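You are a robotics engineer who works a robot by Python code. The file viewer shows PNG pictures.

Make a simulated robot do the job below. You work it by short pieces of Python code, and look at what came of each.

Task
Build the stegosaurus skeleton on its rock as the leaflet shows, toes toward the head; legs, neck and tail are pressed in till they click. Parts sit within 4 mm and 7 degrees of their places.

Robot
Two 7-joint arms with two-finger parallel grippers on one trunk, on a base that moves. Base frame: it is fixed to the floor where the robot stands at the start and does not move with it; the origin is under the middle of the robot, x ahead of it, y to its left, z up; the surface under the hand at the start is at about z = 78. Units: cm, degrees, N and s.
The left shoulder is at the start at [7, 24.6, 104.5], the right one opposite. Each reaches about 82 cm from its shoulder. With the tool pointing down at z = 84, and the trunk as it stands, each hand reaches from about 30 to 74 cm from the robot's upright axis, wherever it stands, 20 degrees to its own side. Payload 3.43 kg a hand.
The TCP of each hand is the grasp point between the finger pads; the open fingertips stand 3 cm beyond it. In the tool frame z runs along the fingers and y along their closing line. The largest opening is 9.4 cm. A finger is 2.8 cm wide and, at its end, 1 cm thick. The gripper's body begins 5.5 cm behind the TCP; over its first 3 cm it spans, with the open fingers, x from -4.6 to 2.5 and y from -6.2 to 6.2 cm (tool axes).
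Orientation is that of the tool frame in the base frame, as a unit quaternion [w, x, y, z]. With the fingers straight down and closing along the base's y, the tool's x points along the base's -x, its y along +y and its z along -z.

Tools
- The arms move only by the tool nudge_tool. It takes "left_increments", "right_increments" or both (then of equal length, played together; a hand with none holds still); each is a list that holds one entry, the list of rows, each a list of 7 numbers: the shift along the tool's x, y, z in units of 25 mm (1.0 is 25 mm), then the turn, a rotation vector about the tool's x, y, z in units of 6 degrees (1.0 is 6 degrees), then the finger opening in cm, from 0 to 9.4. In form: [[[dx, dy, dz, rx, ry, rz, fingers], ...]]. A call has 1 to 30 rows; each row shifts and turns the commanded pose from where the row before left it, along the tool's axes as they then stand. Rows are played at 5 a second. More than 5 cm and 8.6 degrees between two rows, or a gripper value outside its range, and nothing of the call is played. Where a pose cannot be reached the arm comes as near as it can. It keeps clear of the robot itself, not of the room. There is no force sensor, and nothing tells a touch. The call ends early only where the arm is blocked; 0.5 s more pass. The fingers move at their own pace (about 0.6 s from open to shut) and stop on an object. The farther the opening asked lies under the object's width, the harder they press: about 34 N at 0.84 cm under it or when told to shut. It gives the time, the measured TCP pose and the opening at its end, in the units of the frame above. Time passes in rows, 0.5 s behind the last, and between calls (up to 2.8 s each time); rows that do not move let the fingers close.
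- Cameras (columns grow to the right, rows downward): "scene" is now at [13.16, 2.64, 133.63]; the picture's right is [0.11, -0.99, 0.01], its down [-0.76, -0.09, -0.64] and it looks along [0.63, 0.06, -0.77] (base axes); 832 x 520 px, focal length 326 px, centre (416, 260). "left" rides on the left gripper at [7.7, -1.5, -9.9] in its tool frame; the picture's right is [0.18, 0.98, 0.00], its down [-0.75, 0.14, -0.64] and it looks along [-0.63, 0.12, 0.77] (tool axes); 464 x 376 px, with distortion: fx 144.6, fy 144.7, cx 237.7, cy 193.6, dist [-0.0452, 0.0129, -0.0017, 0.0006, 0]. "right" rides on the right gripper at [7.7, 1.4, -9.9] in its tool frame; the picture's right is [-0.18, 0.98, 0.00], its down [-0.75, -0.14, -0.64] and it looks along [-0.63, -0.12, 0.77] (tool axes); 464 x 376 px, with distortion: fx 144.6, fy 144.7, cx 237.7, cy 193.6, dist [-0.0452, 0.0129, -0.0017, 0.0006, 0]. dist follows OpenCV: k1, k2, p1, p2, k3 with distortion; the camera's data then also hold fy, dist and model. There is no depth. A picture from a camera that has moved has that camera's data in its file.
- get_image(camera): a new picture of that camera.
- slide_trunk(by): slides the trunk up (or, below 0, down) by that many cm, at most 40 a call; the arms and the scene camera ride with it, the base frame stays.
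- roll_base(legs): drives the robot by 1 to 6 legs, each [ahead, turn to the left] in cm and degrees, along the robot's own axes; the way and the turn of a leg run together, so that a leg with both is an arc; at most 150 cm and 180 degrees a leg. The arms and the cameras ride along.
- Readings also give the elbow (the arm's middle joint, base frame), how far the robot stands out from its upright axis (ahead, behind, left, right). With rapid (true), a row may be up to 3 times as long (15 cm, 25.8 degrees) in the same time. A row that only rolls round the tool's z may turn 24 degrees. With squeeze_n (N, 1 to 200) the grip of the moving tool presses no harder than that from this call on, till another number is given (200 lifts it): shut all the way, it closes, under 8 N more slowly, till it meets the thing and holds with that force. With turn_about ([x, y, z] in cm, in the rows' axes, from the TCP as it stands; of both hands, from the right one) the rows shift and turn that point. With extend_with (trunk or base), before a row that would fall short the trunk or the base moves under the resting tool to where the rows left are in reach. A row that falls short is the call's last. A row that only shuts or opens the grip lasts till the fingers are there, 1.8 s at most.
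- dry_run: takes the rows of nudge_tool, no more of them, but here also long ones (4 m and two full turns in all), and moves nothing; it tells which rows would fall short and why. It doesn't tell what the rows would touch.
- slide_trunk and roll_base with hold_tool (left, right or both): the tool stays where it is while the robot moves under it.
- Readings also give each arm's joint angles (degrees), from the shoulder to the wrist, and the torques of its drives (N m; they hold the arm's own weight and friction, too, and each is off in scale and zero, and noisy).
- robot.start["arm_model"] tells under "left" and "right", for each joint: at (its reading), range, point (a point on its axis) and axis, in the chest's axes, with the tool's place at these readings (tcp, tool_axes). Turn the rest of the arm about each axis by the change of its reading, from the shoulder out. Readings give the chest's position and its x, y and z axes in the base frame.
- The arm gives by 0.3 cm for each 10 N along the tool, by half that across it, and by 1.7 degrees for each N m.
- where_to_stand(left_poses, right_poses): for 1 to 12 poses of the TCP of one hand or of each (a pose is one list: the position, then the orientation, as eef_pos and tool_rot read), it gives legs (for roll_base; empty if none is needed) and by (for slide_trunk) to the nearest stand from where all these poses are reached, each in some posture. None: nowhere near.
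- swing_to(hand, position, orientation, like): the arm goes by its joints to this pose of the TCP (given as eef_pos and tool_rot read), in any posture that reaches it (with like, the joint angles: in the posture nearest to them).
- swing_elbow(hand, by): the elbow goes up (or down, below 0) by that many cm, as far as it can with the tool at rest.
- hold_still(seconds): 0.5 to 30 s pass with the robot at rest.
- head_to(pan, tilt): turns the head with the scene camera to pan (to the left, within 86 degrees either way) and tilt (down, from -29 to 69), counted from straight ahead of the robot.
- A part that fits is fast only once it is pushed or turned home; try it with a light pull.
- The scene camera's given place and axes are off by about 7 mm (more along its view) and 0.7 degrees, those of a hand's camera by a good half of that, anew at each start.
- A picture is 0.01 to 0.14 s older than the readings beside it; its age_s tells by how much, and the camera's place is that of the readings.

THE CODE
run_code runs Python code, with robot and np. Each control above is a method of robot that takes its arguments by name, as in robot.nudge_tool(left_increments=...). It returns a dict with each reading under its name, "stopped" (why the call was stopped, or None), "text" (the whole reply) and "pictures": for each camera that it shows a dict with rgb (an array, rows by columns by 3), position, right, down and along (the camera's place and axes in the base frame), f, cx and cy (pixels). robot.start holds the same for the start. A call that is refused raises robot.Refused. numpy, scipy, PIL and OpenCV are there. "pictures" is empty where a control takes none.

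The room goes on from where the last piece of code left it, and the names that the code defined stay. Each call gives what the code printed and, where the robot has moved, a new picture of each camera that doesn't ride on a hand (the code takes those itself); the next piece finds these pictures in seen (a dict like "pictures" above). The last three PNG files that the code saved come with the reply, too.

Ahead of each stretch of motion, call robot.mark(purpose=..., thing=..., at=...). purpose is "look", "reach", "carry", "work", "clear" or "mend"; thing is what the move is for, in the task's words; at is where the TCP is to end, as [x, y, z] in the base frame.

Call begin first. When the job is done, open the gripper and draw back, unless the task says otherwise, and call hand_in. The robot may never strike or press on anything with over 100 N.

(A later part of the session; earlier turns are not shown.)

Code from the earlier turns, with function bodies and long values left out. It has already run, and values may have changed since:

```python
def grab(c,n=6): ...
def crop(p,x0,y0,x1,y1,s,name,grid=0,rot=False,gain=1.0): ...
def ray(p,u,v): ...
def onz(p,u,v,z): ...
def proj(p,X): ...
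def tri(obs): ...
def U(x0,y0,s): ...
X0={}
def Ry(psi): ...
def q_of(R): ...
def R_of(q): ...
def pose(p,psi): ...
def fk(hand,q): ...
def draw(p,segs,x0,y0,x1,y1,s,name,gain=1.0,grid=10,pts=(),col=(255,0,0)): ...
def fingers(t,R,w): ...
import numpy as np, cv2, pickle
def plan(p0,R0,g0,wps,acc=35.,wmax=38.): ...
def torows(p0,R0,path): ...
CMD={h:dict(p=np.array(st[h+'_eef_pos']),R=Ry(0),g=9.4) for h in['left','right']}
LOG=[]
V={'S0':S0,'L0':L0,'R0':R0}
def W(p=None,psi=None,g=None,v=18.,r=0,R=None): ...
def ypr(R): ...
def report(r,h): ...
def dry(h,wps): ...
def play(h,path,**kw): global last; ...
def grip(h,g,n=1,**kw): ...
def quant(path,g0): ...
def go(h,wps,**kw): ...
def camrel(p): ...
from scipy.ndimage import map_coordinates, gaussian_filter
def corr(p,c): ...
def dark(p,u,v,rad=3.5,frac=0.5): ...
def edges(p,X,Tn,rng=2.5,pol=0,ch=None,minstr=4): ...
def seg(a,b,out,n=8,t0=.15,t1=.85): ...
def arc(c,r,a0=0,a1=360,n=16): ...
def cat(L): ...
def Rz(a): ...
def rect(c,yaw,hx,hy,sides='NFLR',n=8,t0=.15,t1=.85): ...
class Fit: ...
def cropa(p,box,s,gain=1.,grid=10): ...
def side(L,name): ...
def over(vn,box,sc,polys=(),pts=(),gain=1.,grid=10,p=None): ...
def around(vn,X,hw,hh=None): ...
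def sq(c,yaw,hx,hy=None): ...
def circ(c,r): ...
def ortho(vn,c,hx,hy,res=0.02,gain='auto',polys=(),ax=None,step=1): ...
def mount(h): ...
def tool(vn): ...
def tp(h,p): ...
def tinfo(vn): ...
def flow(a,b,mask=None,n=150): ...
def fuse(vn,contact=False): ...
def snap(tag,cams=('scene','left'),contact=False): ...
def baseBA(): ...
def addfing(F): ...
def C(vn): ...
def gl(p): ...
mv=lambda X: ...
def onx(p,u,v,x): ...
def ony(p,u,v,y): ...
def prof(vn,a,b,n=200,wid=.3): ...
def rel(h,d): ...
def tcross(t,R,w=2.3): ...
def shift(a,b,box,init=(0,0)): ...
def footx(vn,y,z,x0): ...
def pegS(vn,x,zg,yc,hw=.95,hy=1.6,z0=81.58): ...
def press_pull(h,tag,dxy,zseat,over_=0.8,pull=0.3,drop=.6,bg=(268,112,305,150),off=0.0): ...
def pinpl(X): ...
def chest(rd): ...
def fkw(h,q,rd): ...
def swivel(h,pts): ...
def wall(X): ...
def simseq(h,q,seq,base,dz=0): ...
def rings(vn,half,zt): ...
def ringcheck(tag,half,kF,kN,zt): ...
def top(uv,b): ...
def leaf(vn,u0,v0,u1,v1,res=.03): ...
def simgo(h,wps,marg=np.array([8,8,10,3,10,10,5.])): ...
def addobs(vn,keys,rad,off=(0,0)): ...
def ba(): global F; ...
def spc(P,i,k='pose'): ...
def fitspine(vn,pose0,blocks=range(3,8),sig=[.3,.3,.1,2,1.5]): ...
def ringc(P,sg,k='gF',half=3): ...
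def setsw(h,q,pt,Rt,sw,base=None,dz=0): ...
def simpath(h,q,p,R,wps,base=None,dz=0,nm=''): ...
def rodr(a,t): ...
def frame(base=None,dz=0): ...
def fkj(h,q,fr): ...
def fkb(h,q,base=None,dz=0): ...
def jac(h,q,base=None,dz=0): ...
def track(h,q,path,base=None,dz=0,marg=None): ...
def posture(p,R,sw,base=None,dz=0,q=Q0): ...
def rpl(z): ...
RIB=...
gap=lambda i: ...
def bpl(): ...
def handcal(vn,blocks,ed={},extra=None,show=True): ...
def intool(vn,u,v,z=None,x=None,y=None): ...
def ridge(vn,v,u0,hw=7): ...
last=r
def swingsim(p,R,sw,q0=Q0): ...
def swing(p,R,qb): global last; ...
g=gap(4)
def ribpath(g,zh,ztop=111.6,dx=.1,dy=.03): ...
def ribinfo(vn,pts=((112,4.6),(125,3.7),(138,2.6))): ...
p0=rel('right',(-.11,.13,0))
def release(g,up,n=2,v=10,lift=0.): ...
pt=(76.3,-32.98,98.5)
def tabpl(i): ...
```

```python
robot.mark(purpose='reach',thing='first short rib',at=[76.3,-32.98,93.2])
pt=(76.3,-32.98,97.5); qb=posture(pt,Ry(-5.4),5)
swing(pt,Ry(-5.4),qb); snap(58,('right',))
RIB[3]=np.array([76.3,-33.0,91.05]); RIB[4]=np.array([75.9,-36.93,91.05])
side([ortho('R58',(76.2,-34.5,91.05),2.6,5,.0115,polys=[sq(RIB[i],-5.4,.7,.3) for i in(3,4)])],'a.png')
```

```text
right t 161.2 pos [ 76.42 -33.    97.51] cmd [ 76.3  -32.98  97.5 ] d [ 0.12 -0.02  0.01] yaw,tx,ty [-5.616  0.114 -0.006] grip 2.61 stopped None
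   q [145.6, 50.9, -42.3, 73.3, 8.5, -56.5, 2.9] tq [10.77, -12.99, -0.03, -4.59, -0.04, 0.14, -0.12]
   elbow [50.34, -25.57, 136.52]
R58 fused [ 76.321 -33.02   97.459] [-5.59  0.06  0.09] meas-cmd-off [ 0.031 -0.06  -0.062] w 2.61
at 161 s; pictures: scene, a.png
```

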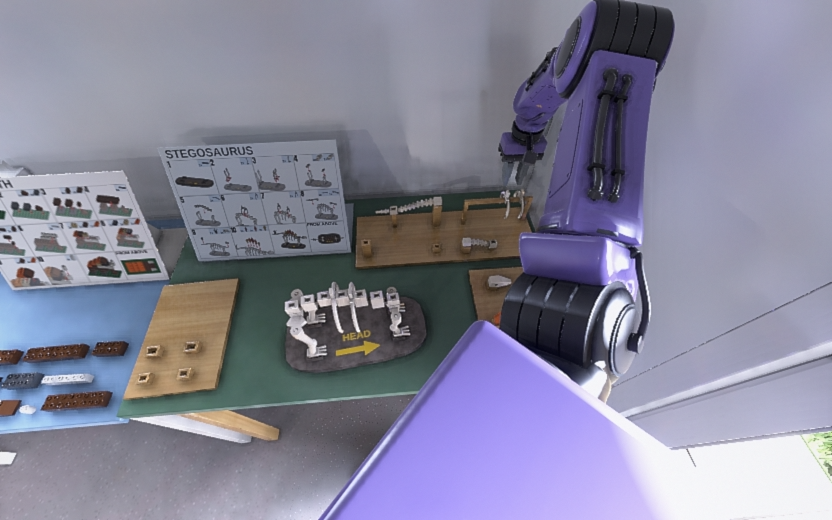

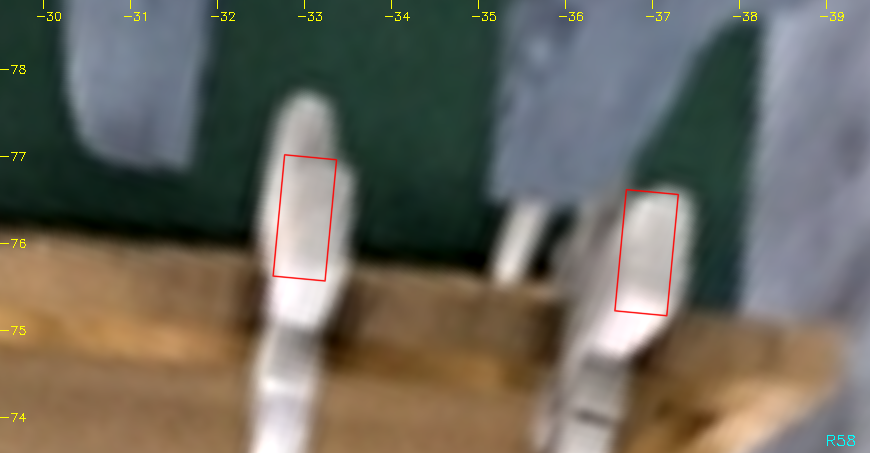

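```python
p0=rel('right',(0,-.1,0))
go('right',[W(p0+[0,0,-2.2],v=8,r=1),W((p0[0],p0[1],93.2),v=4)])
snap(59,('right',))
u,w=ridge('R59',140,234); yy=intool('R59',u,140,x=2.6); print(yy); assert abs(yy[1])<.4
grip('right',0.0); snap(60,('right',)); assert .3<last['right_grip_width']<.8
g=gap(2); wps=ribpath(g,105.2,111.,dx=.02,dy=.13)
c=CMD['right']; simpath('right',last['right_joint angles'],c['p'],c['R'],wps)
robot.mark(purpose='carry',thing='first short rib into the rear gap of the spine',at=[48.58,16.2,102.2])
go('right',wps); snap(61,('right',)); print(last['right_elbow'])
t,R,G=handcal('R61',[1,2,3,4,5,6],{4:'F',1:'F'})
PS=((130,3.3),(140,2.5),(150,1.8))
for vn in('R60','R61'): ribinfo(vn,PS)
side([over('R59',(205,100,275,205),7,gain=1.1),over('R61',(175,100,305,205),7,bpl(),gain=1.),over('R61',(215,140,265,205),9,gain=.9)],'a.png')
```

```text
right t 163.5 pos [ 76.35 -33.05  93.27] cmd [ 76.3  -33.08  93.2 ] d [0.05 0.03 0.07] yaw,tx,ty [-5.616  0.     0.   ] grip 2.61 stopped None
   q [138.5, 54.9, -36.9, 70.8, 7.0, -52.4, 1.7] tq [11.77, -12.23, -0.22, -4.37, 0.03, 0.12, -0.13]
R59 fused [ 76.237 -33.017  93.249] [-5.59  0.03  0.12] meas-cmd-off [-0.094  0.094  0.073] w 2.61
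[ 2.6   -0.003  5.375]
right t 164.0 pos [ 76.37 -33.05  93.31] cmd [ 76.3  -33.08  93.2 ] d [0.07 0.03 0.11] yaw,tx,ty [-5.616  0.006  0.114] grip 0.58 stopped None
   q [138.4, 54.8, -36.9, 70.7, 7.1, -52.5, 1.8] tq [10.92, -11.88, 0.0, -4.78, 0.06, 0.04, -0.1]
R60 fused [ 76.251 -33.014  93.274] [-5.59  0.01  0.2 ] meas-cmd-off [-0.074  0.1    0.111] w 0.58
         n28 q [159. -18.   8. 119.  33. -45.  48.] j1max 166 j2min -18 |j6|min 45 j7max 52 j4max 119 elb [ 31.   1. 149.] sw -13 d 54.1 wall 17.0
right t 170.5 pos [ 48.54  16.33 105.36] cmd [ 48.604  16.333 105.2  ] d [-0.064 -0.003  0.16 ] yaw,tx,ty [ 1.031 -0.232  0.342] grip 0.58 stopped None
   q [157.4, -9.7, 11.3, 118.7, 18.7, -43.1, 58.4] tq [13.79, 4.63, -1.65, -3.56, -0.04, 0.14, -0.14]
R61 fused [ 48.515  16.385 105.255] [ 1.02 -0.13  0.38] meas-cmd-off [-0.133  0.078  0.082] w 0.58
[32.93, -1.56, 149.16]
vR61 [-0.044 -0.084  0.005  0.027 -0.034  0.004] +- [0.04 0.04 0.06 0.11 0.11 0.1 ]
cost 4.2
hand in skeleton frame [ 48.442  16.345 105.193] [ 0.99 -0.15  0.41] shift [-0.074 -0.04  -0.061]
R60 130 233.03 6.5 [ 3.3  -0.02  6.36] | R60 140 234.33 6.6 [ 2.5  -0.03  5.66] | R60 150 235.83 6.5 [ 1.8  -0.    4.74] | end v 122.4
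R61 130 233.13 7.1 [ 3.3  -0.01  6.36] | R61 140 234.15 7.7 [ 2.5  -0.05  5.67] | R61 150 235.48 14.0 [ 1.8  -0.04  4.76] | end v 122.25
at 171 s; pictures: scene, a.png
```

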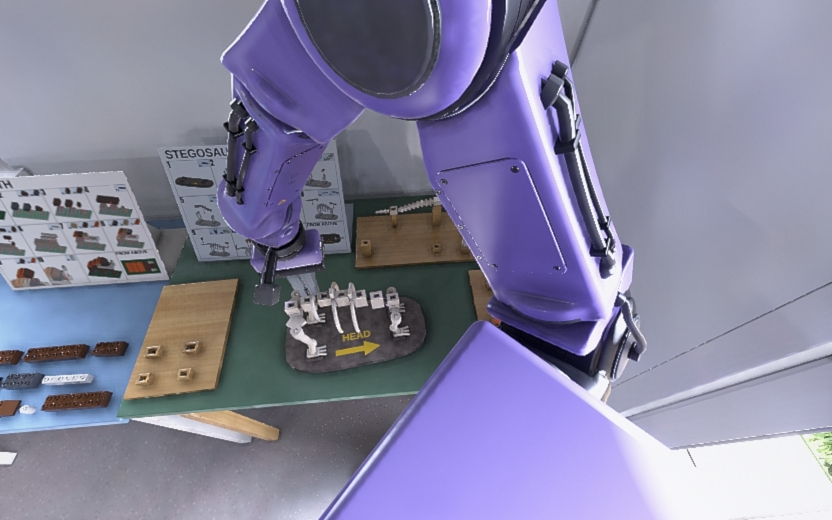

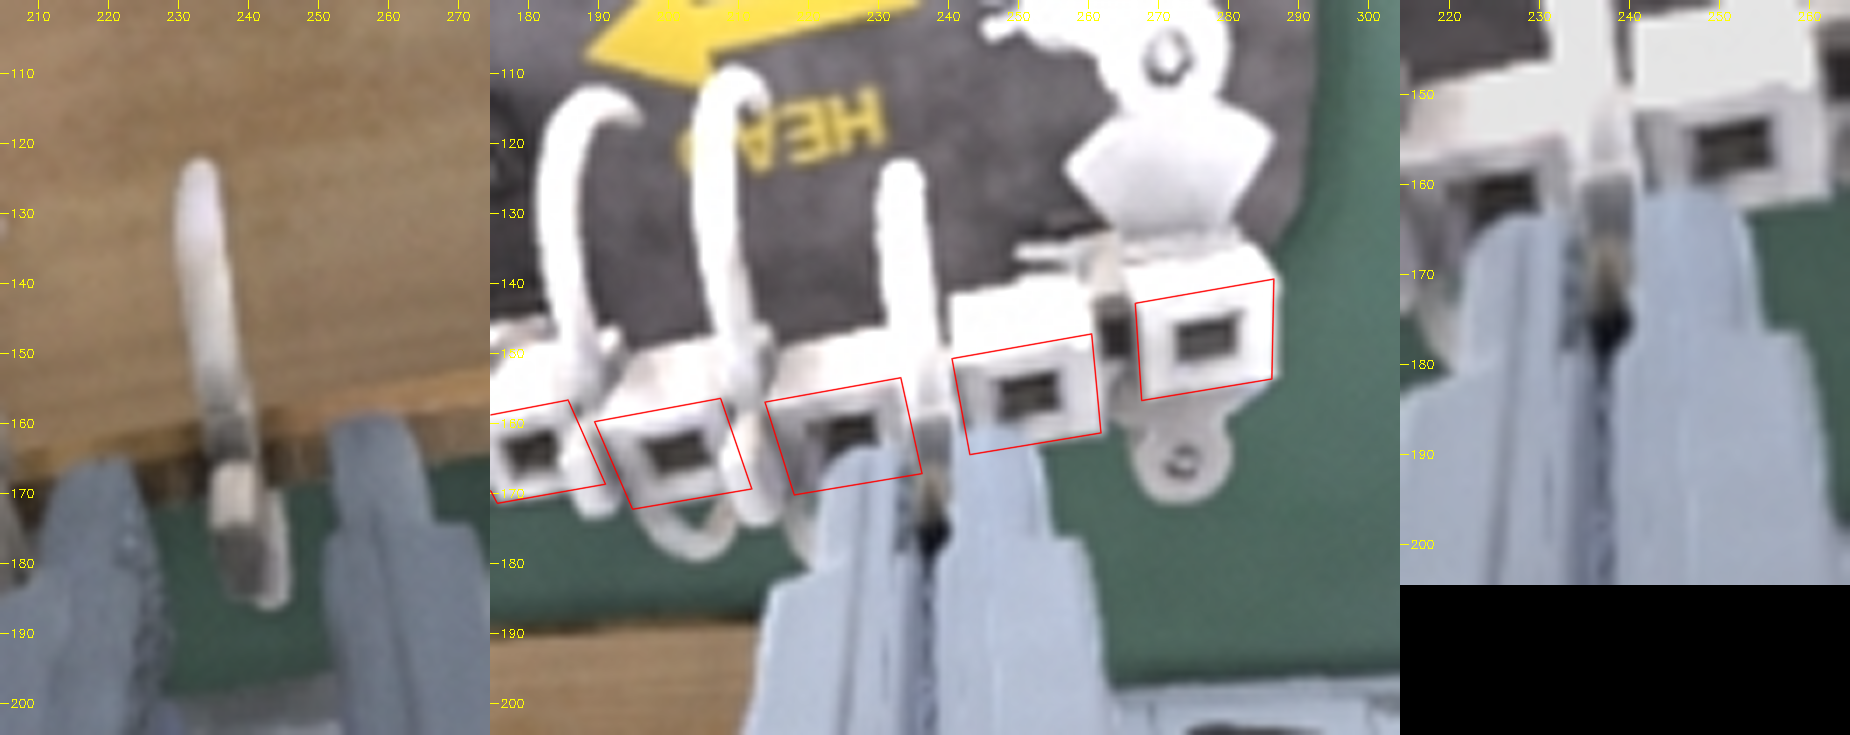

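```python
p0=rel('right',(.08,-.1,0))
go('right',[W(p0+[0,0,-.4],v=2,r=.25),W(p0+[0,0,-2.92],v=2)])
snap(62,('right',),contact=True)
t,R,G=handcal('R62',[1,5,6],{1:'F'},show=False); ribinfo('R62',PS[:2])
side([over('R62',(175,100,305,205),6,bpl(),gain=1.)],'a.png')
```

```text
right t 172.5 pos [ 48.62  16.16 102.37] cmd [ 48.684  16.233 102.28 ] d [-0.064 -0.073  0.09 ] yaw,tx,ty [ 1.031 -0.118  0.343] grip 0.58 stopped None
   q [152.7, -10.1, 10.5, 118.6, 17.5, -38.0, 56.3] tq [14.39, 4.45, -1.51, -3.72, 0.01, 0.06, -0.1]
R62 fused [ 48.565  16.186 102.369] [ 1.   -0.11  0.41] meas-cmd-off [-0.119 -0.047  0.089] w 0.58
hand in skeleton frame [ 48.556  16.195 102.344] [ 0.97 -0.09  0.42] shift [-0.01   0.009 -0.025]
R62 130 233.23 6.9 [3.3  0.   6.35] | R62 140 234.23 7.5 [ 2.5  -0.04  5.67] | end v 122.35
at 172 s; pictures: scene, a.png
```

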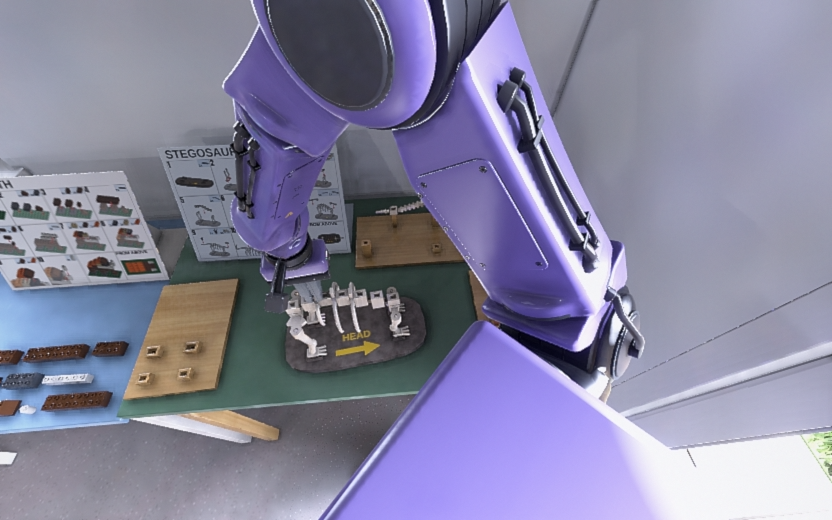

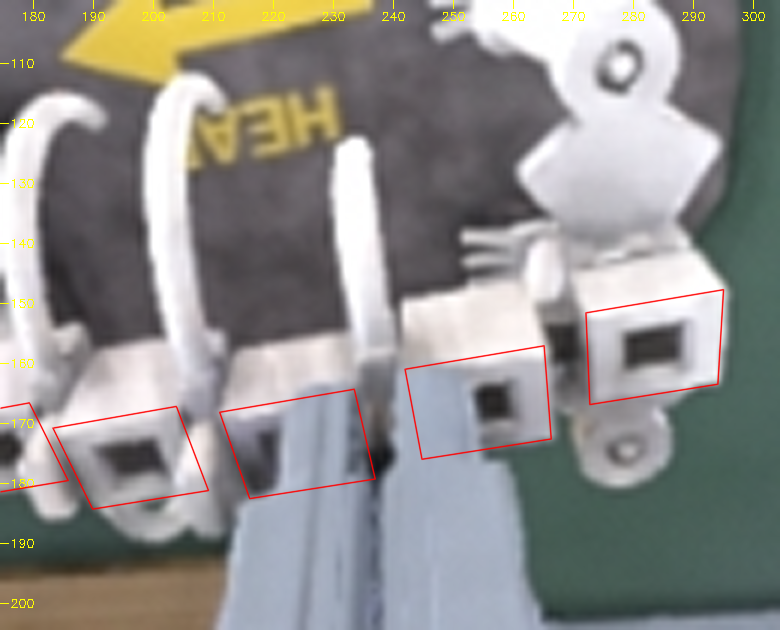

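```python
import inspect
for l in LOG[-14:]:
    print(l['cmd'][0].round(2),ypr(l['cmd'][1]).round(1),l['cmd'][2],np.round(l['rd']['right_joint angles'],0), l['rd'].get('right_grip_width'))
print(RIB); print(X0)
print([k for k in V if k.startswith('R')])
for k in ['R57','R58','R59','R60','R61','R62']:
    if k in V: print(k,tool(k)[0],V[k]['cmd']['right']['g'])
```

```text
[ 48.66  13.09 105.08] [ 1.  0. -0.] 0.0 [141.  49.  50. 123. -36. -90. 125.] 0.57
[ 48.95  13.17 102.  ] [ 1.  0. -0.] 0.0 [138.  48.  48. 124. -42. -86. 124.] 0.57
[ 48.87  13.17 102.1 ] [ 1.  0. -0.] 2.6 [138.  49.  48. 124. -41. -86. 124.] 2.58
[ 76.68 -29.    98.5 ] [-5.4  0.   0. ] 2.6 [142.  44. -41.  78.  14. -55.   3.] 2.58
[ 76.78 -29.11  93.3 ] [-5.4  0.   0. ] 2.6 [134.  48. -35.  74.  13. -50.   2.] 2.58
[ 76.78 -29.11  93.3 ] [-5.4  0.   0. ] 0.0 [134.  48. -35.  74.  13. -50.   2.] 0.6
[ 48.78   9.85 104.6 ] [1. 0. 0.] 0.0 [161.   1.   8. 130.   3. -36.  60.] 0.6
[ 48.67   9.98 101.37] [1. 0. 0.] 0.0 [155.  -1.   7. 129.   2. -30.  59.] 0.6
[ 48.67   9.98 106.87] [1. 0. 0.] 2.6 [165.   1.   8. 130.   6. -42.  62.] 2.61
[ 76.3  -32.98  97.5 ] [-5.4  0.   0. ] 2.6 [146.  51. -42.  73.   8. -56.   3.] 2.61
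[ 76.3  -33.08  93.2 ] [-5.4  0.   0. ] 2.6 [138.  55. -37.  71.   7. -52.   2.] 2.61
[ 76.3  -33.08  93.2 ] [-5.4  0.   0. ] 0.0 [138.  55. -37.  71.   7. -52.   2.] 0.58
[ 48.6   16.33 105.2 ] [1. 0. 0.] 0.0 [157. -10.  11. 119.  19. -43.  58.] 0.58
[ 48.68  16.23 102.28] [1. 0. 0.] 0.0 [153. -10.  10. 119.  18. -38.  56.] 0.58
{1: array([ 77.05, -25.15,  91.05]), 2: array([ 76.68, -29.  ,  91.05]), 3: array([ 76.3 , -33.  ,  91.05]), 4: array([ 75.9 , -36.93,  91.05])}
{'hindA_top': array([51.496, 48.908, 93.432]), 'hindB_top': array([52.052, 57.57 , 93.422]), 'frontB_top': array([45.848, 57.375, 90.035]), 'hindA_toe': array([51.327, 45.832, 80.918]), 'frontA_toe': array([45.24 , 46.237, 81.315]), 'pelv_c': array([62.629, 48.175, 81.023]), 'pelv_r': array([61.733, 44.063, 80.459]), 'pelv_l': array([63.373, 51.992, 80.346]), 'sh_c': array([56.352, 47.906, 81.338]), 'sh_r': array([56.832, 45.176, 80.293]), 'sh_l': array([56.102, 51.053, 80.356]), 'sp1': array([70.096,  6.548, 87.689]), 'sp2': array([70.184,  3.551, 88.319]), 'sp3': array([69.924,  0.498, 88.667]), 'sp4': array([69.626, -2.618, 88.178]), 'sp5': array([68.427, -5.64 , 88.073]), 'sp6': array([68.651, -8.889, 86.024]), 'sp7': array([ 68.152, -11.932,  84.358]), 'neck_sock': array([ 66.185, -26.996,  83.475]), 'neck_root': array([ 67.478, -19.96 ,  83.788]), 'tail_root': array([ 78.525, -14.331,  89.128]), 'rib1': array([ 77.109, -25.149,  90.674]), 'rib2': array([ 76.645, -28.964,  90.833]), 'rib3': array([ 76.169, -32.855,  90.961]), 'rib4': array([ 75.761, -36.827,  90.868]), 'skull': array([ 54.375, -28.248,  81.835]), 'red': array([ 43.213, -35.489,  87.449]), 'or1': array([ 44.695, -21.969,  85.954]), 'or2': array([ 43.955, -28.799,  86.149]), 'ye1': array([ 38.355, -21.292,  84.726]), 'ye2': array([ 37.296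, -31.693,  84.718]), 'rtray_fl': array([ 36.163, -16.674,  80.06 ]), 'rtray_bl': array([ 60.374, -19.054,  80.516]), 'rtray_fr': array([ 34.163, -38.269,  80.053]), 'btray_fr': array([ 62.02 , -39.251,  80.602]), 'btray_fl': array([66.785, 10.187, 80.42 ]), 'ltray_fr': array([41.464, 41.9  , 79.789]), 'ltray_fl': array([42.502, 60.972, 79.539]), 'ltray_br': array([69.008, 41.224, 79.613]), 'ltray_bl': array([70.874, 60.392, 78.73 ])}
['R0', 'R1', 'R27', 'R37', 'R38', 'R39', 'R40', 'R41', 'R42', 'R43', 'R44', 'R45', 'R46', 'R47', 'R48', 'R49', 'R50', 'R51', 'R52', 'R53', 'R54', 'R55', 'R56', 'R57', 'R58', 'R59', 'R60', 'R61', 'R62']
R57 [ 48.648   9.995 106.925] 2.6
R58 [ 76.321 -33.02   97.459] 2.6
R59 [ 76.237 -33.017  93.249] 2.6
R60 [ 76.251 -33.014  93.274] 0.0
R61 [ 48.515  16.385 105.255] 0.0
R62 [ 48.565  16.186 102.369] 0.0
at 172 s; pictures: none, as the robot has not moved
```

```python
robot.mark(purpose='clear',thing='short rib',at=[48.68,16.23,107.3])
release(2.6,5,3); snap(63,('scene','right'))
qb=swingsim(np.array([75.92,-37.03,97.5]),Ry(-5.4),3)
side([over('R63',(170,60,310,200),5),over('S63',(250,120,470,340),3)],'a.png')
```

```text
right t 174.5 pos [ 48.7   16.2  107.32] cmd [ 48.684  16.233 107.28 ] d [ 0.016 -0.033  0.04 ] yaw,tx,ty [ 1.032 -0.228 -0.117] grip 2.56 stopped None
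   q [160.7, -9.3, 11.3, 118.8, 19.3, -46.8, 59.6] tq [14.06, 4.49, -1.21, -4.46, 0.14, 0.02, -0.06]
R63 fused [ 48.653  16.216 107.298] [ 1.   -0.19 -0.09] meas-cmd-off [-0.046 -0.026  0.027] w 2.56
from [160.7  -9.3  11.3 118.8  19.3 -46.8  59.6] to [146.  54. -46.  69.  12. -59.  -2.]
   [ 48.7  16.2 107.2] [ 1. -0. -0.] elbow [ 33.  -2. 150.] wall 40.7 60.2
   [ 55.3  15.8 109.8] [ 1.  6. -0.] elbow [ 37.  -4. 150.] wall 38.4 60.4
   [ 62.2  13.  111.3] [ 0. 10. -2.] elbow [ 40.  -7. 149.] wall 35.9 58.2
   [ 68.7   7.9 111.6] [-1. 13. -3.] elbow [ 43. -10. 148.] wall 33.1 53.8
   [ 74.1   0.9 110.5] [-3. 13. -5.] elbow [ 46. -13. 146.] wall 30.3 47.3
   [ 77.9  -7.6 108.2] [-5. 12. -6.] elbow [ 48. -17. 144.] wall 27.3 39.2
   [ 79.5 -17.1 104.9] [-6.  9. -5.] elbow [ 49. -20. 142.] wall 24.3 29.8
   [ 78.9 -27.1 101.2] [-6.  5. -4.] elbow [ 50. -23. 139.] wall 18.1 19.7
   [ 75.9 -37.   97.5] [-5.  0. -0.] elbow [ 51. -26. 136.] wall 9.5 9.5
at 175 s; pictures: scene, a.png
```

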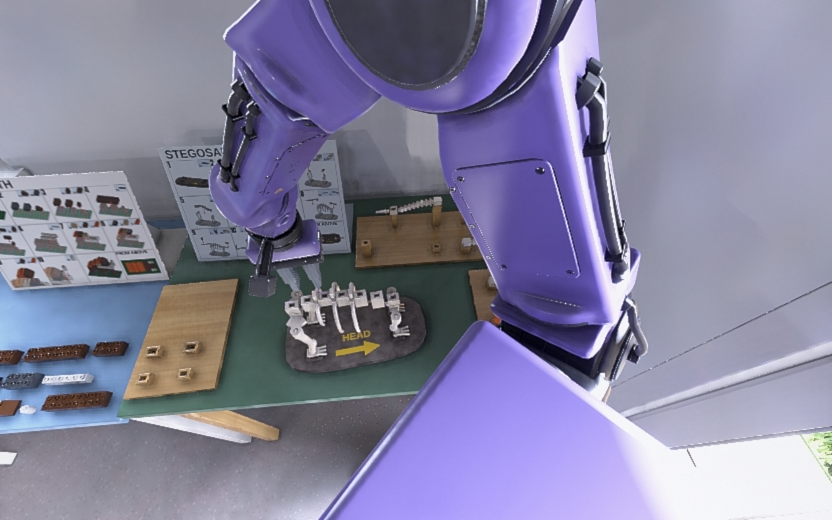

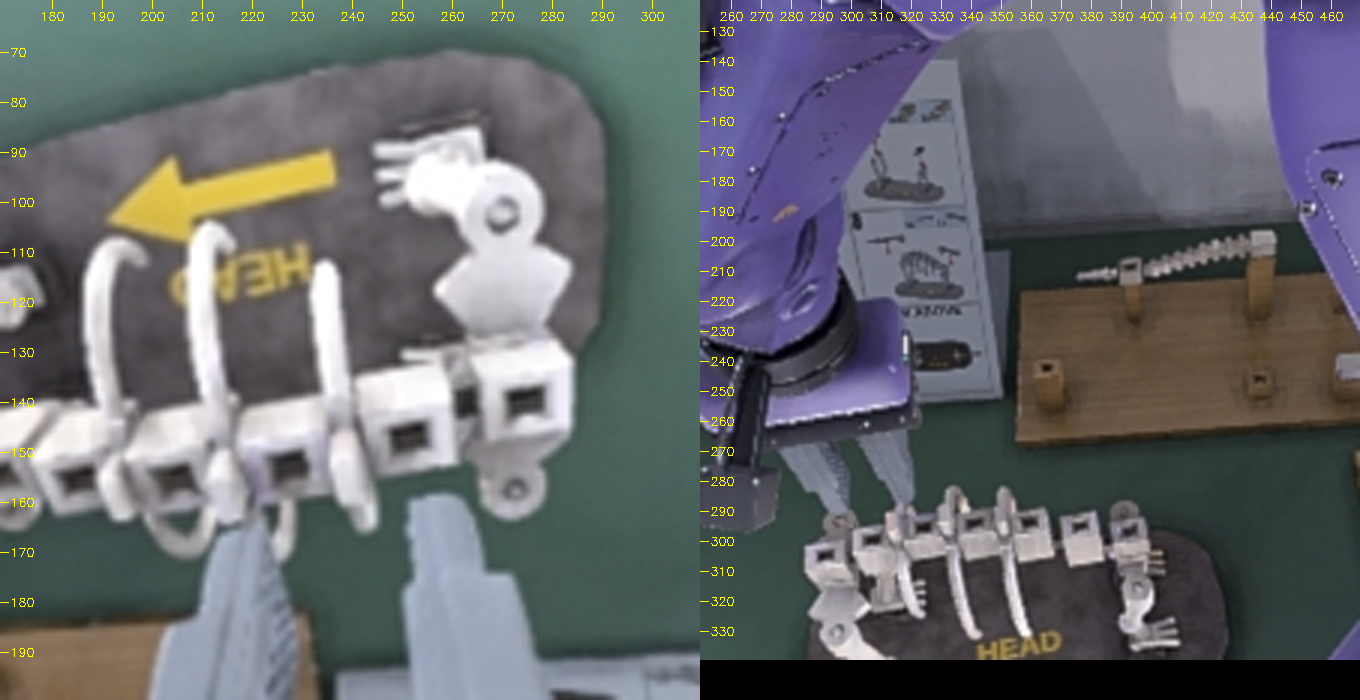

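```python
robot.mark(purpose='reach',thing='short rib',at=[75.92,-37.03,93.2])
swing(np.array([75.92,-37.03,97.5]),Ry(-5.4),qb); snap(64,('scene','right'))
side([over('R58',(190,90,290,200),6),over('R64',(190,90,290,200),6)],'a.png')
print(tool('R58')[0],tool('R64')[0])
```

```text
right t 177.7 pos [ 75.92 -37.05  97.58] cmd [ 75.92 -37.03  97.5 ] d [ 0.   -0.02  0.08] yaw,tx,ty [-5.158 -0.114  0.005] grip 2.56 stopped None
   q [146.1, 53.8, -46.1, 69.4, 11.3, -58.2, -2.3] tq [10.31, -14.02, -0.05, -4.68, -0.01, 0.14, -0.06]
   elbow [49.64, -26.81, 136.03]
R64 fused [ 75.863 -36.988  97.516] [-5.21 -0.12 -0.01] meas-cmd-off [-0.086  0.063  0.024] w 2.56
[ 76.321 -33.02   97.459] [ 75.863 -36.988  97.516]
at 178 s; pictures: scene, a.png
```

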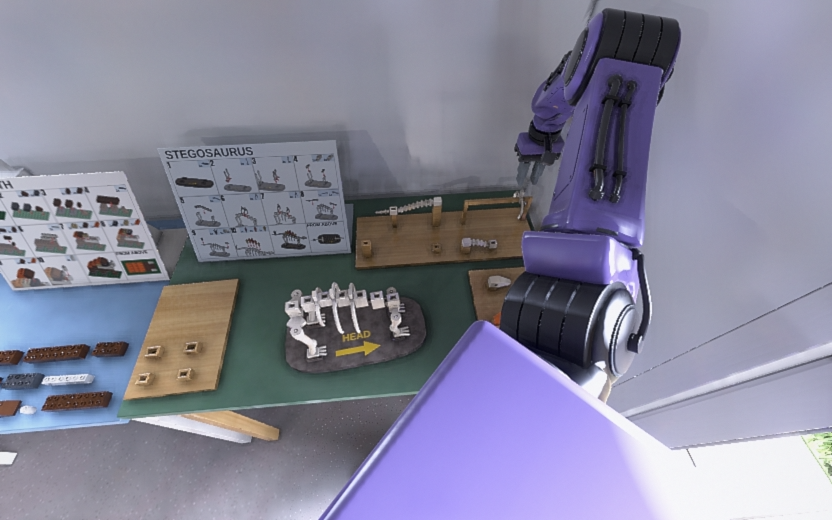

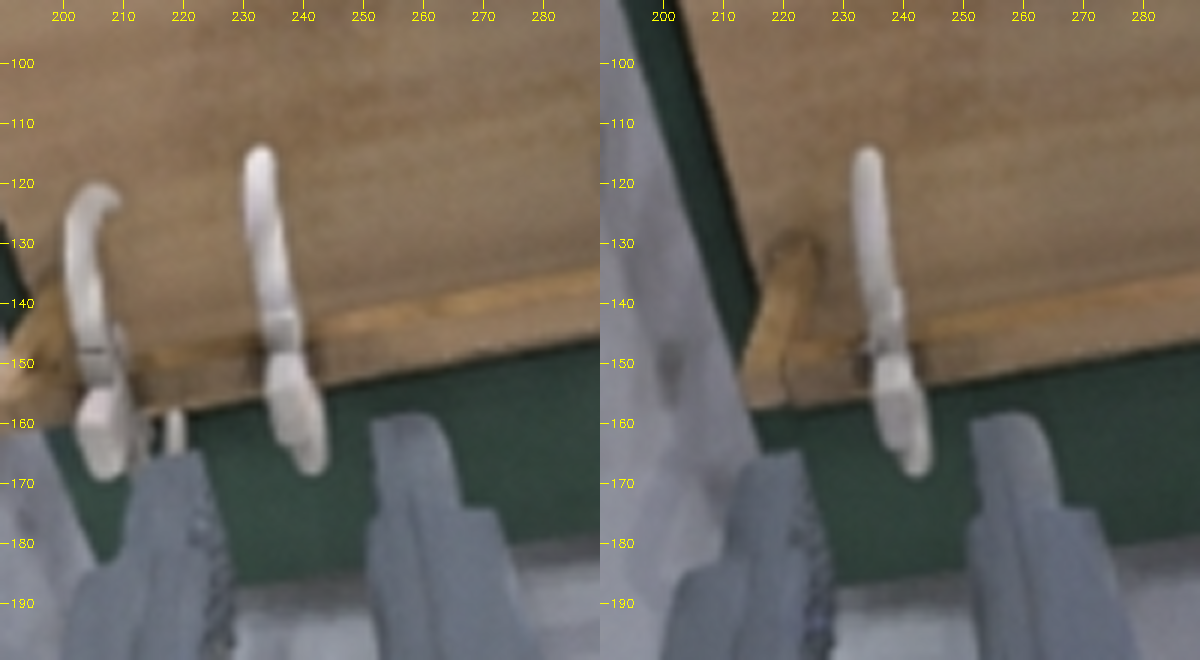

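```python
print(shift('R58','R64',(230,140,246,166)))
go('right',[W((75.93,-36.97,93.3),v=6)]); snap(65,('right',))
grip('right',0.0); snap(66,('scene','right'))
side([over('R60',(200,90,280,200),6),over('R65',(200,90,280,200),6),over('R66',(200,90,280,200),6)],'a.png')
```

```text
(array([0.87, 0.37], dtype=float32), 0.974)
right t 179.1 pos [ 75.88 -36.99  93.44] cmd [ 75.93 -36.97  93.3 ] d [-0.05 -0.02  0.14] yaw,tx,ty [-5.158 -0.114  0.005] grip 2.56 stopped None
   q [138.9, 58.1, -40.0, 66.5, 9.6, -54.8, -3.0] tq [10.87, -12.25, -0.4, -4.48, 0.02, 0.15, -0.15]
R65 fused [ 75.893 -36.971  93.354] [-5.16 -0.1   0.  ] meas-cmd-off [-0.056 -0.001  0.082] w 2.56
right t 179.6 pos [ 75.88 -36.98  93.4 ] cmd [ 75.93 -36.97  93.3 ] d [-0.05 -0.01  0.1 ] yaw,tx,ty [-5.158 -0.109  0.12 ] grip 0.58 stopped None
   q [138.7, 58.2, -39.8, 66.3, 9.6, -54.8, -2.9] tq [10.73, -12.81, -0.41, -4.47, 0.02, 0.11, -0.11]
R66 fused [ 75.893 -36.964  93.326] [-5.16 -0.12  0.09] meas-cmd-off [-0.055  0.01   0.039] w 0.58
at 180 s; pictures: scene, a.png
```

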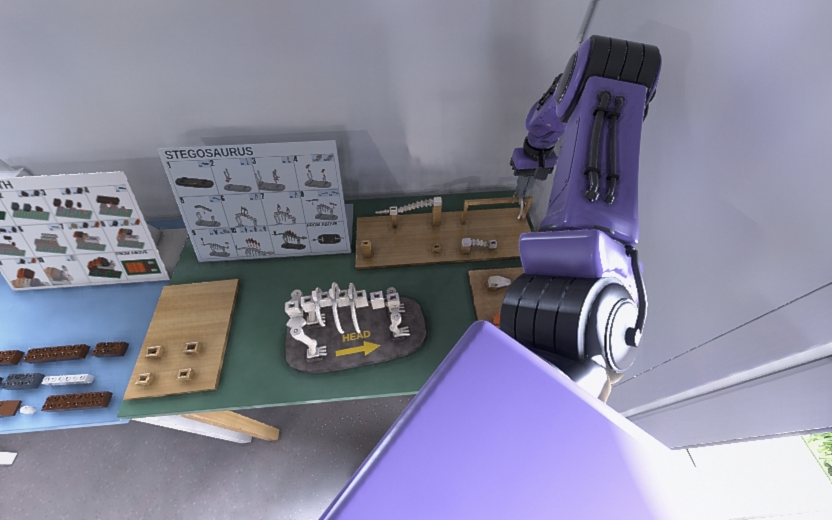

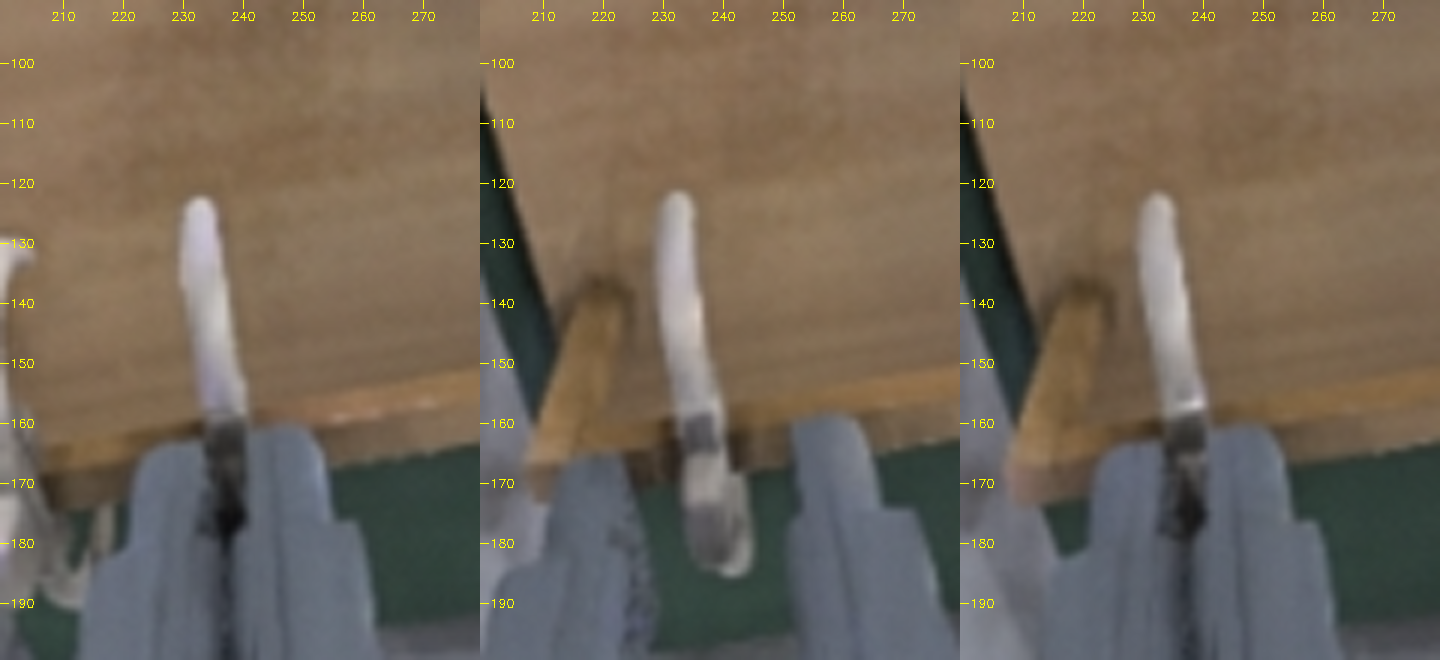

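```python
g5=gap(5); print(g5)
wps=ribpath(g5,103.4,ztop=111,dx=.04,dy=.03)
q=np.array(last['right_joint angles'])
simpath('right',q,CMD['right']['p'],CMD['right']['R'],wps,nm='rib4')
dry('right',wps)
ribinfo('R60',PS); ribinfo('R66',PS); ribinfo('R61',PS)
```

```text
[48.727  6.618 94.69 ]
  rib4   n29 q [163. -11.   0. 134.  31. -34.  32.] j1max 174 j2min -13 |j6|min 34 j7max 38 j4max 134 elb [ 32.  -2. 150.] sw -11 d 55.4 wall 14.7
29 rows: right hand would fall short: row 23 (row 23: the arm would meet the robot's body; short by 1.9 cm and 0.0 degrees; another posture of the arm reaches the last pose; with extend_with the robot looks for a place from which the rows are in reach)
R60 130 233.03 6.5 [ 3.3  -0.02  6.36] | R60 140 234.33 6.6 [ 2.5  -0.03  5.66] | R60 150 235.83 6.5 [ 1.8  -0.    4.74] | end v 122.4
R66 130 232.63 6.0 [ 3.3  -0.06  6.39] | R66 140 234.23 6.8 [ 2.5  -0.04  5.67] | R66 150 235.78 6.6 [ 1.8  -0.01  4.74] | end v 121.9
R61 130 233.13 7.1 [ 3.3  -0.01  6.36] | R61 140 234.15 7.7 [ 2.5  -0.05  5.67] | R61 150 235.48 14.0 [ 1.8  -0.04  4.76] | end v 122.25
at 180 s; pictures: scene
```

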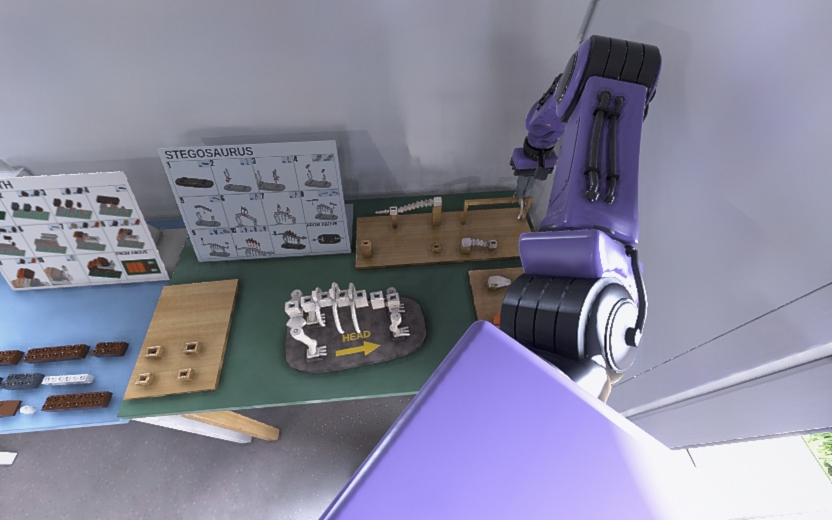

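```python
p=C('R58'); o,d=ray(p,208,123); n=np.array([np.sin(np.radians(5.4)),np.cos(np.radians(5.4)),0]); X=np.array([75.9,-37.0,91]); print('tip',o+d*((X-o)@n)/(d@n))
for zt in (109.5,108.5,107.5):
    wps=[W(rel('right',(0,0,2)),v=6),W(rel('right',(0,0,11)),v=14,r=6),W((68,0,zt),v=20,r=12),W((g5[0]+.04,g5[1]+.03,zt),1.0,v=16,r=2.0),W((g5[0]+.04,g5[1]+.03,103.4),v=7)]
    simpath('right',q,CMD['right']['p'],CMD['right']['R'],wps,nm='rib4'); dry('right',wps)
side([over('R58',(190,100,260,180),10,gain=1.2),over('S63',(290,270,420,350),6)],'a.png')
```

```text
tip [ 72.941 -36.72   84.058]
  rib4   n27 q [163. -11.   0. 134.  30. -34.  32.] j1max 172 j2min -12 |j6|min 34 j7max 37 j4max 134 elb [ 32.  -2. 150.] sw -10 d 55.4 wall 14.7
27 rows: every row is in reach
  rib4   n26 q [163. -11.   0. 134.  30. -34.  33.] j1max 171 j2min -12 |j6|min 34 j7max 37 j4max 134 elb [ 32.  -2. 150.] sw -10 d 55.4 wall 14.7
26 rows: every row is in reach
  rib4   n25 q [163. -10.   0. 134.  29. -34.  33.] j1max 169 j2min -11 |j6|min 34 j7max 36 j4max 134 elb [ 32.  -2. 150.] sw -10 d 55.4 wall 14.7
25 rows: every row is in reach
at 180 s; pictures: scene, a.png
```

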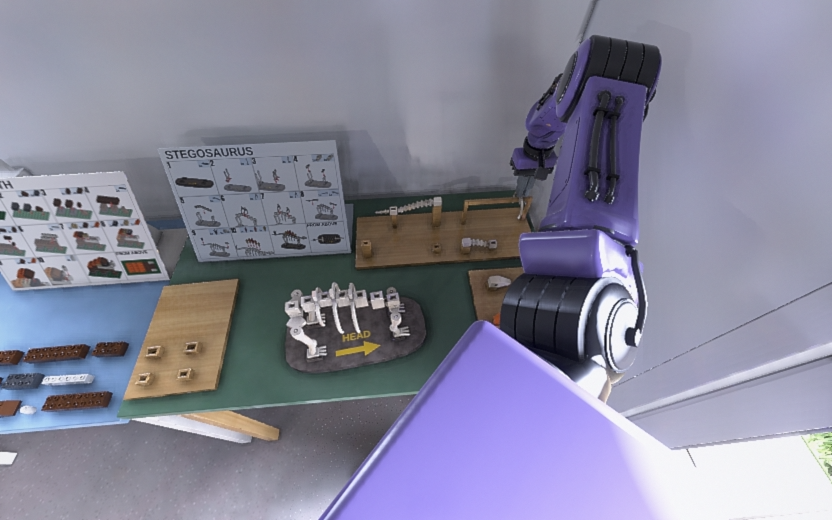

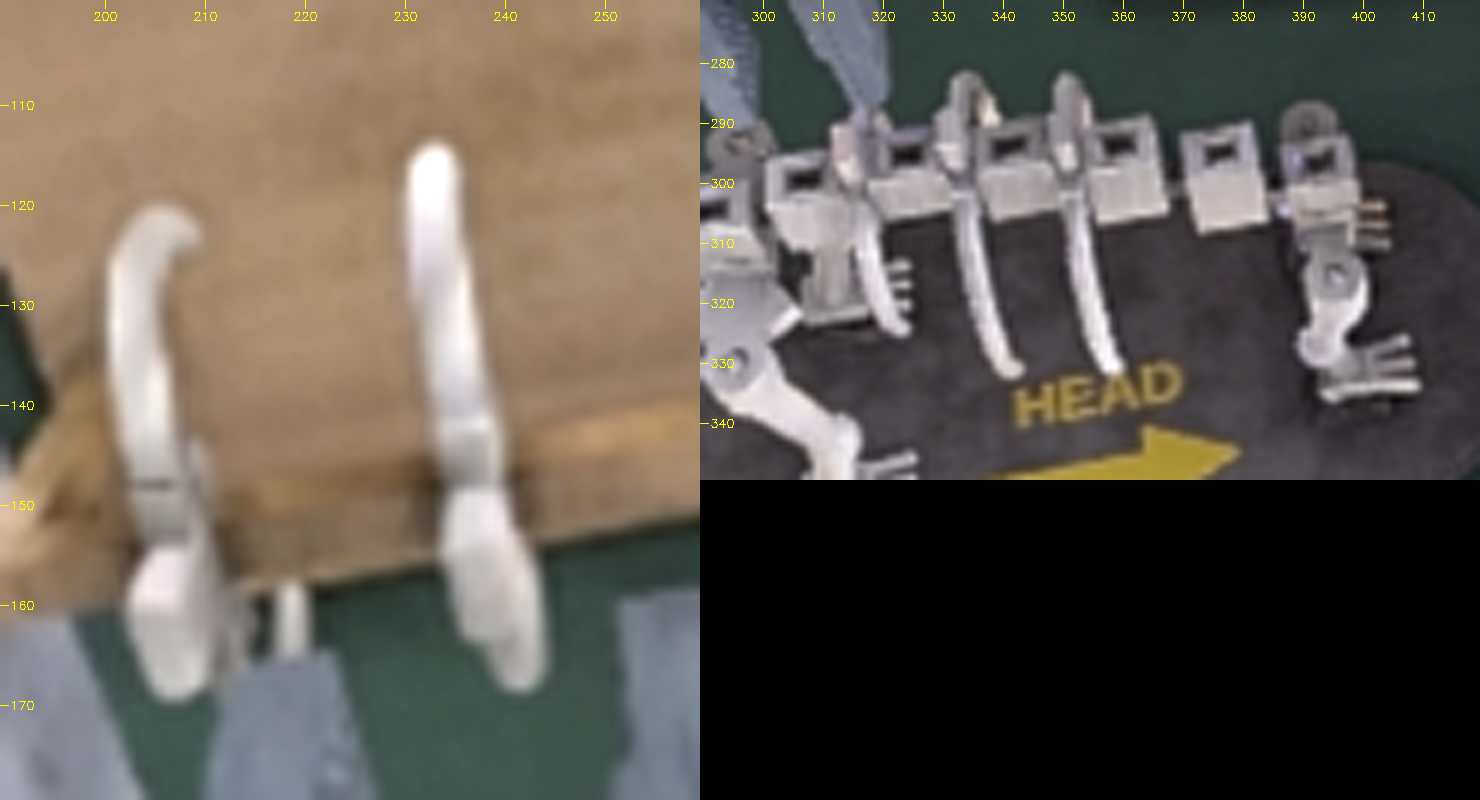

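```python
zt=108.3
robot.mark(purpose='carry',thing='short rib',at=[48.7,6.65,100.2])
wps=[W(rel('right',(0,0,2)),v=6),W(rel('right',(0,0,12)),v=14,r=6),W((68,0,zt),v=20,r=12),W((g5[0]+.04,g5[1]+.03,zt),1.0,v=16,r=2.0),W((g5[0]+.04,g5[1]+.03,103.0),v=7)]
go('right',wps); snap(67,('scene','right')); print(last['right_elbow'])
side([over('R67',(170,90,330,200),6,polys=[bpl()] if False else ()),over('S67',(310,230,430,350),5)],'a.png')
```

```text
right t 186.1 pos [ 48.83   6.73 102.84] cmd [ 48.767   6.648 103.   ] d [ 0.063  0.082 -0.16 ] yaw,tx,ty [ 0.917 -0.114 -0.116] grip 0.57 stopped None
   q [161.4, -9.9, 0.5, 134.4, 28.1, -32.0, 33.2] tq [13.1, 1.97, -1.39, -2.49, 0.1, -0.01, -0.06]
R67 fused [ 48.753   6.683 102.922] [ 0.98 -0.15 -0.14] meas-cmd-off [-0.02   0.052 -0.117] w 0.57
[32.28, -2.7, 149.97]
at 186 s; pictures: scene, a.png
```

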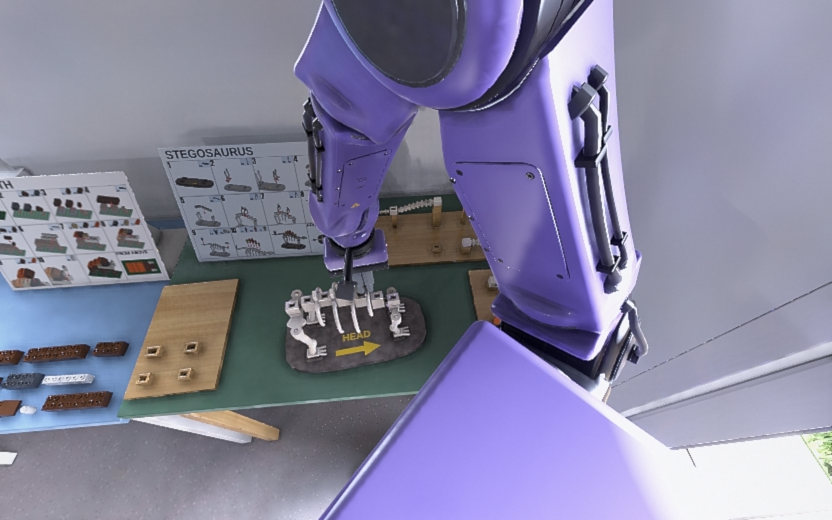

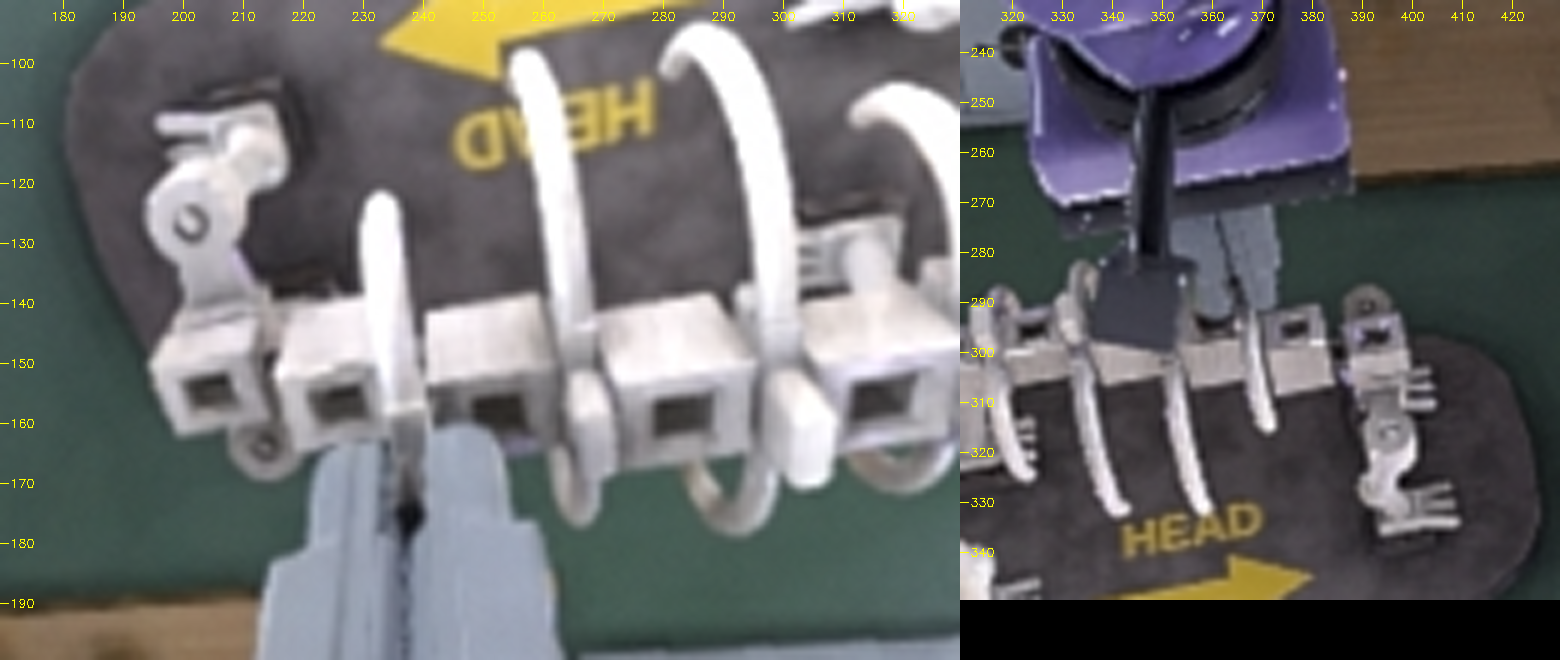

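```python
t,R,G=handcal('R67',[3,4,6,7],{4:'F',5:'F'})
print(g5, t-g5)
t2,R2,G2=handcal('R62',[1,4,5,6],{}); print(t2-gap(2))
```

```text
vR67 [-0.006 -0.069 -0.085  0.02   0.002 -0.047] +- [0.04 0.04 0.06 0.11 0.11 0.11]
cost 2.0
hand in skeleton frame [ 48.643   6.695 102.939] [ 1.02 -0.17 -0.11] shift [-0.11   0.013  0.018]
[48.727  6.618 94.69 ] [-0.084  0.077  8.249]
vR62 [ 0.008 -0.052  0.02   0.015 -0.     0.006] +- [0.04 0.04 0.06 0.11 0.11 0.11]
cost 0.6
hand in skeleton frame [ 48.537  16.198 102.318] [ 0.99 -0.11  0.42] shift [-0.028  0.012 -0.051]
[-0.047 -0.005  4.794]
at 186 s; pictures: none, as the robot has not moved
```

```python
go('right',[W(rel('right',(0.02,-.04,-.5)),v=3,r=.2),W(rel('right',(0.02,-.04,-2.75)),v=2.2)]); snap(68,('scene','right'))
t,R,G=handcal('R68',[3,4,7],{4:'F'}); print(t-g5); ribinfo('R68',PS)
side([over('R68',(170,90,330,200),6),over('S68',(310,230,430,350),5)],'a.png')
```

```text
right t 187.9 pos [ 48.83   6.75 100.29] cmd [ 48.787   6.608 100.25 ] d [0.043 0.142 0.04 ] yaw,tx,ty [ 0.917 -0.114 -0.116] grip 0.57 stopped None
   q [155.7, -9.0, 0.6, 133.6, 27.3, -26.1, 30.7] tq [12.91, 2.66, -1.89, -1.96, -0.06, 0.19, -0.14]
R68 fused [ 48.743   6.734 100.266] [ 0.95 -0.08 -0.08] meas-cmd-off [-0.066  0.188  0.023] w 0.57
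vR68 [-0.048 -0.084 -0.03   0.006 -0.013 -0.066] +- [0.04 0.03 0.06 0.11 0.11 0.11]
cost 3.3
  pt R68  [-0.05 -0.96]
hand in skeleton frame [ 48.651   6.697 100.234] [ 0.99 -0.13 -0.06] shift [-0.092 -0.037 -0.031]
[-0.076  0.079  5.544]
R68 130 233.05 7.0 [ 3.3  -0.02  6.36] | R68 140 233.9 6.8 [ 2.5  -0.08  5.69] | R68 150 232.28 7.6 [ 1.8  -0.37  4.9 ] | end v 121.55
at 188 s; pictures: scene, a.png
```

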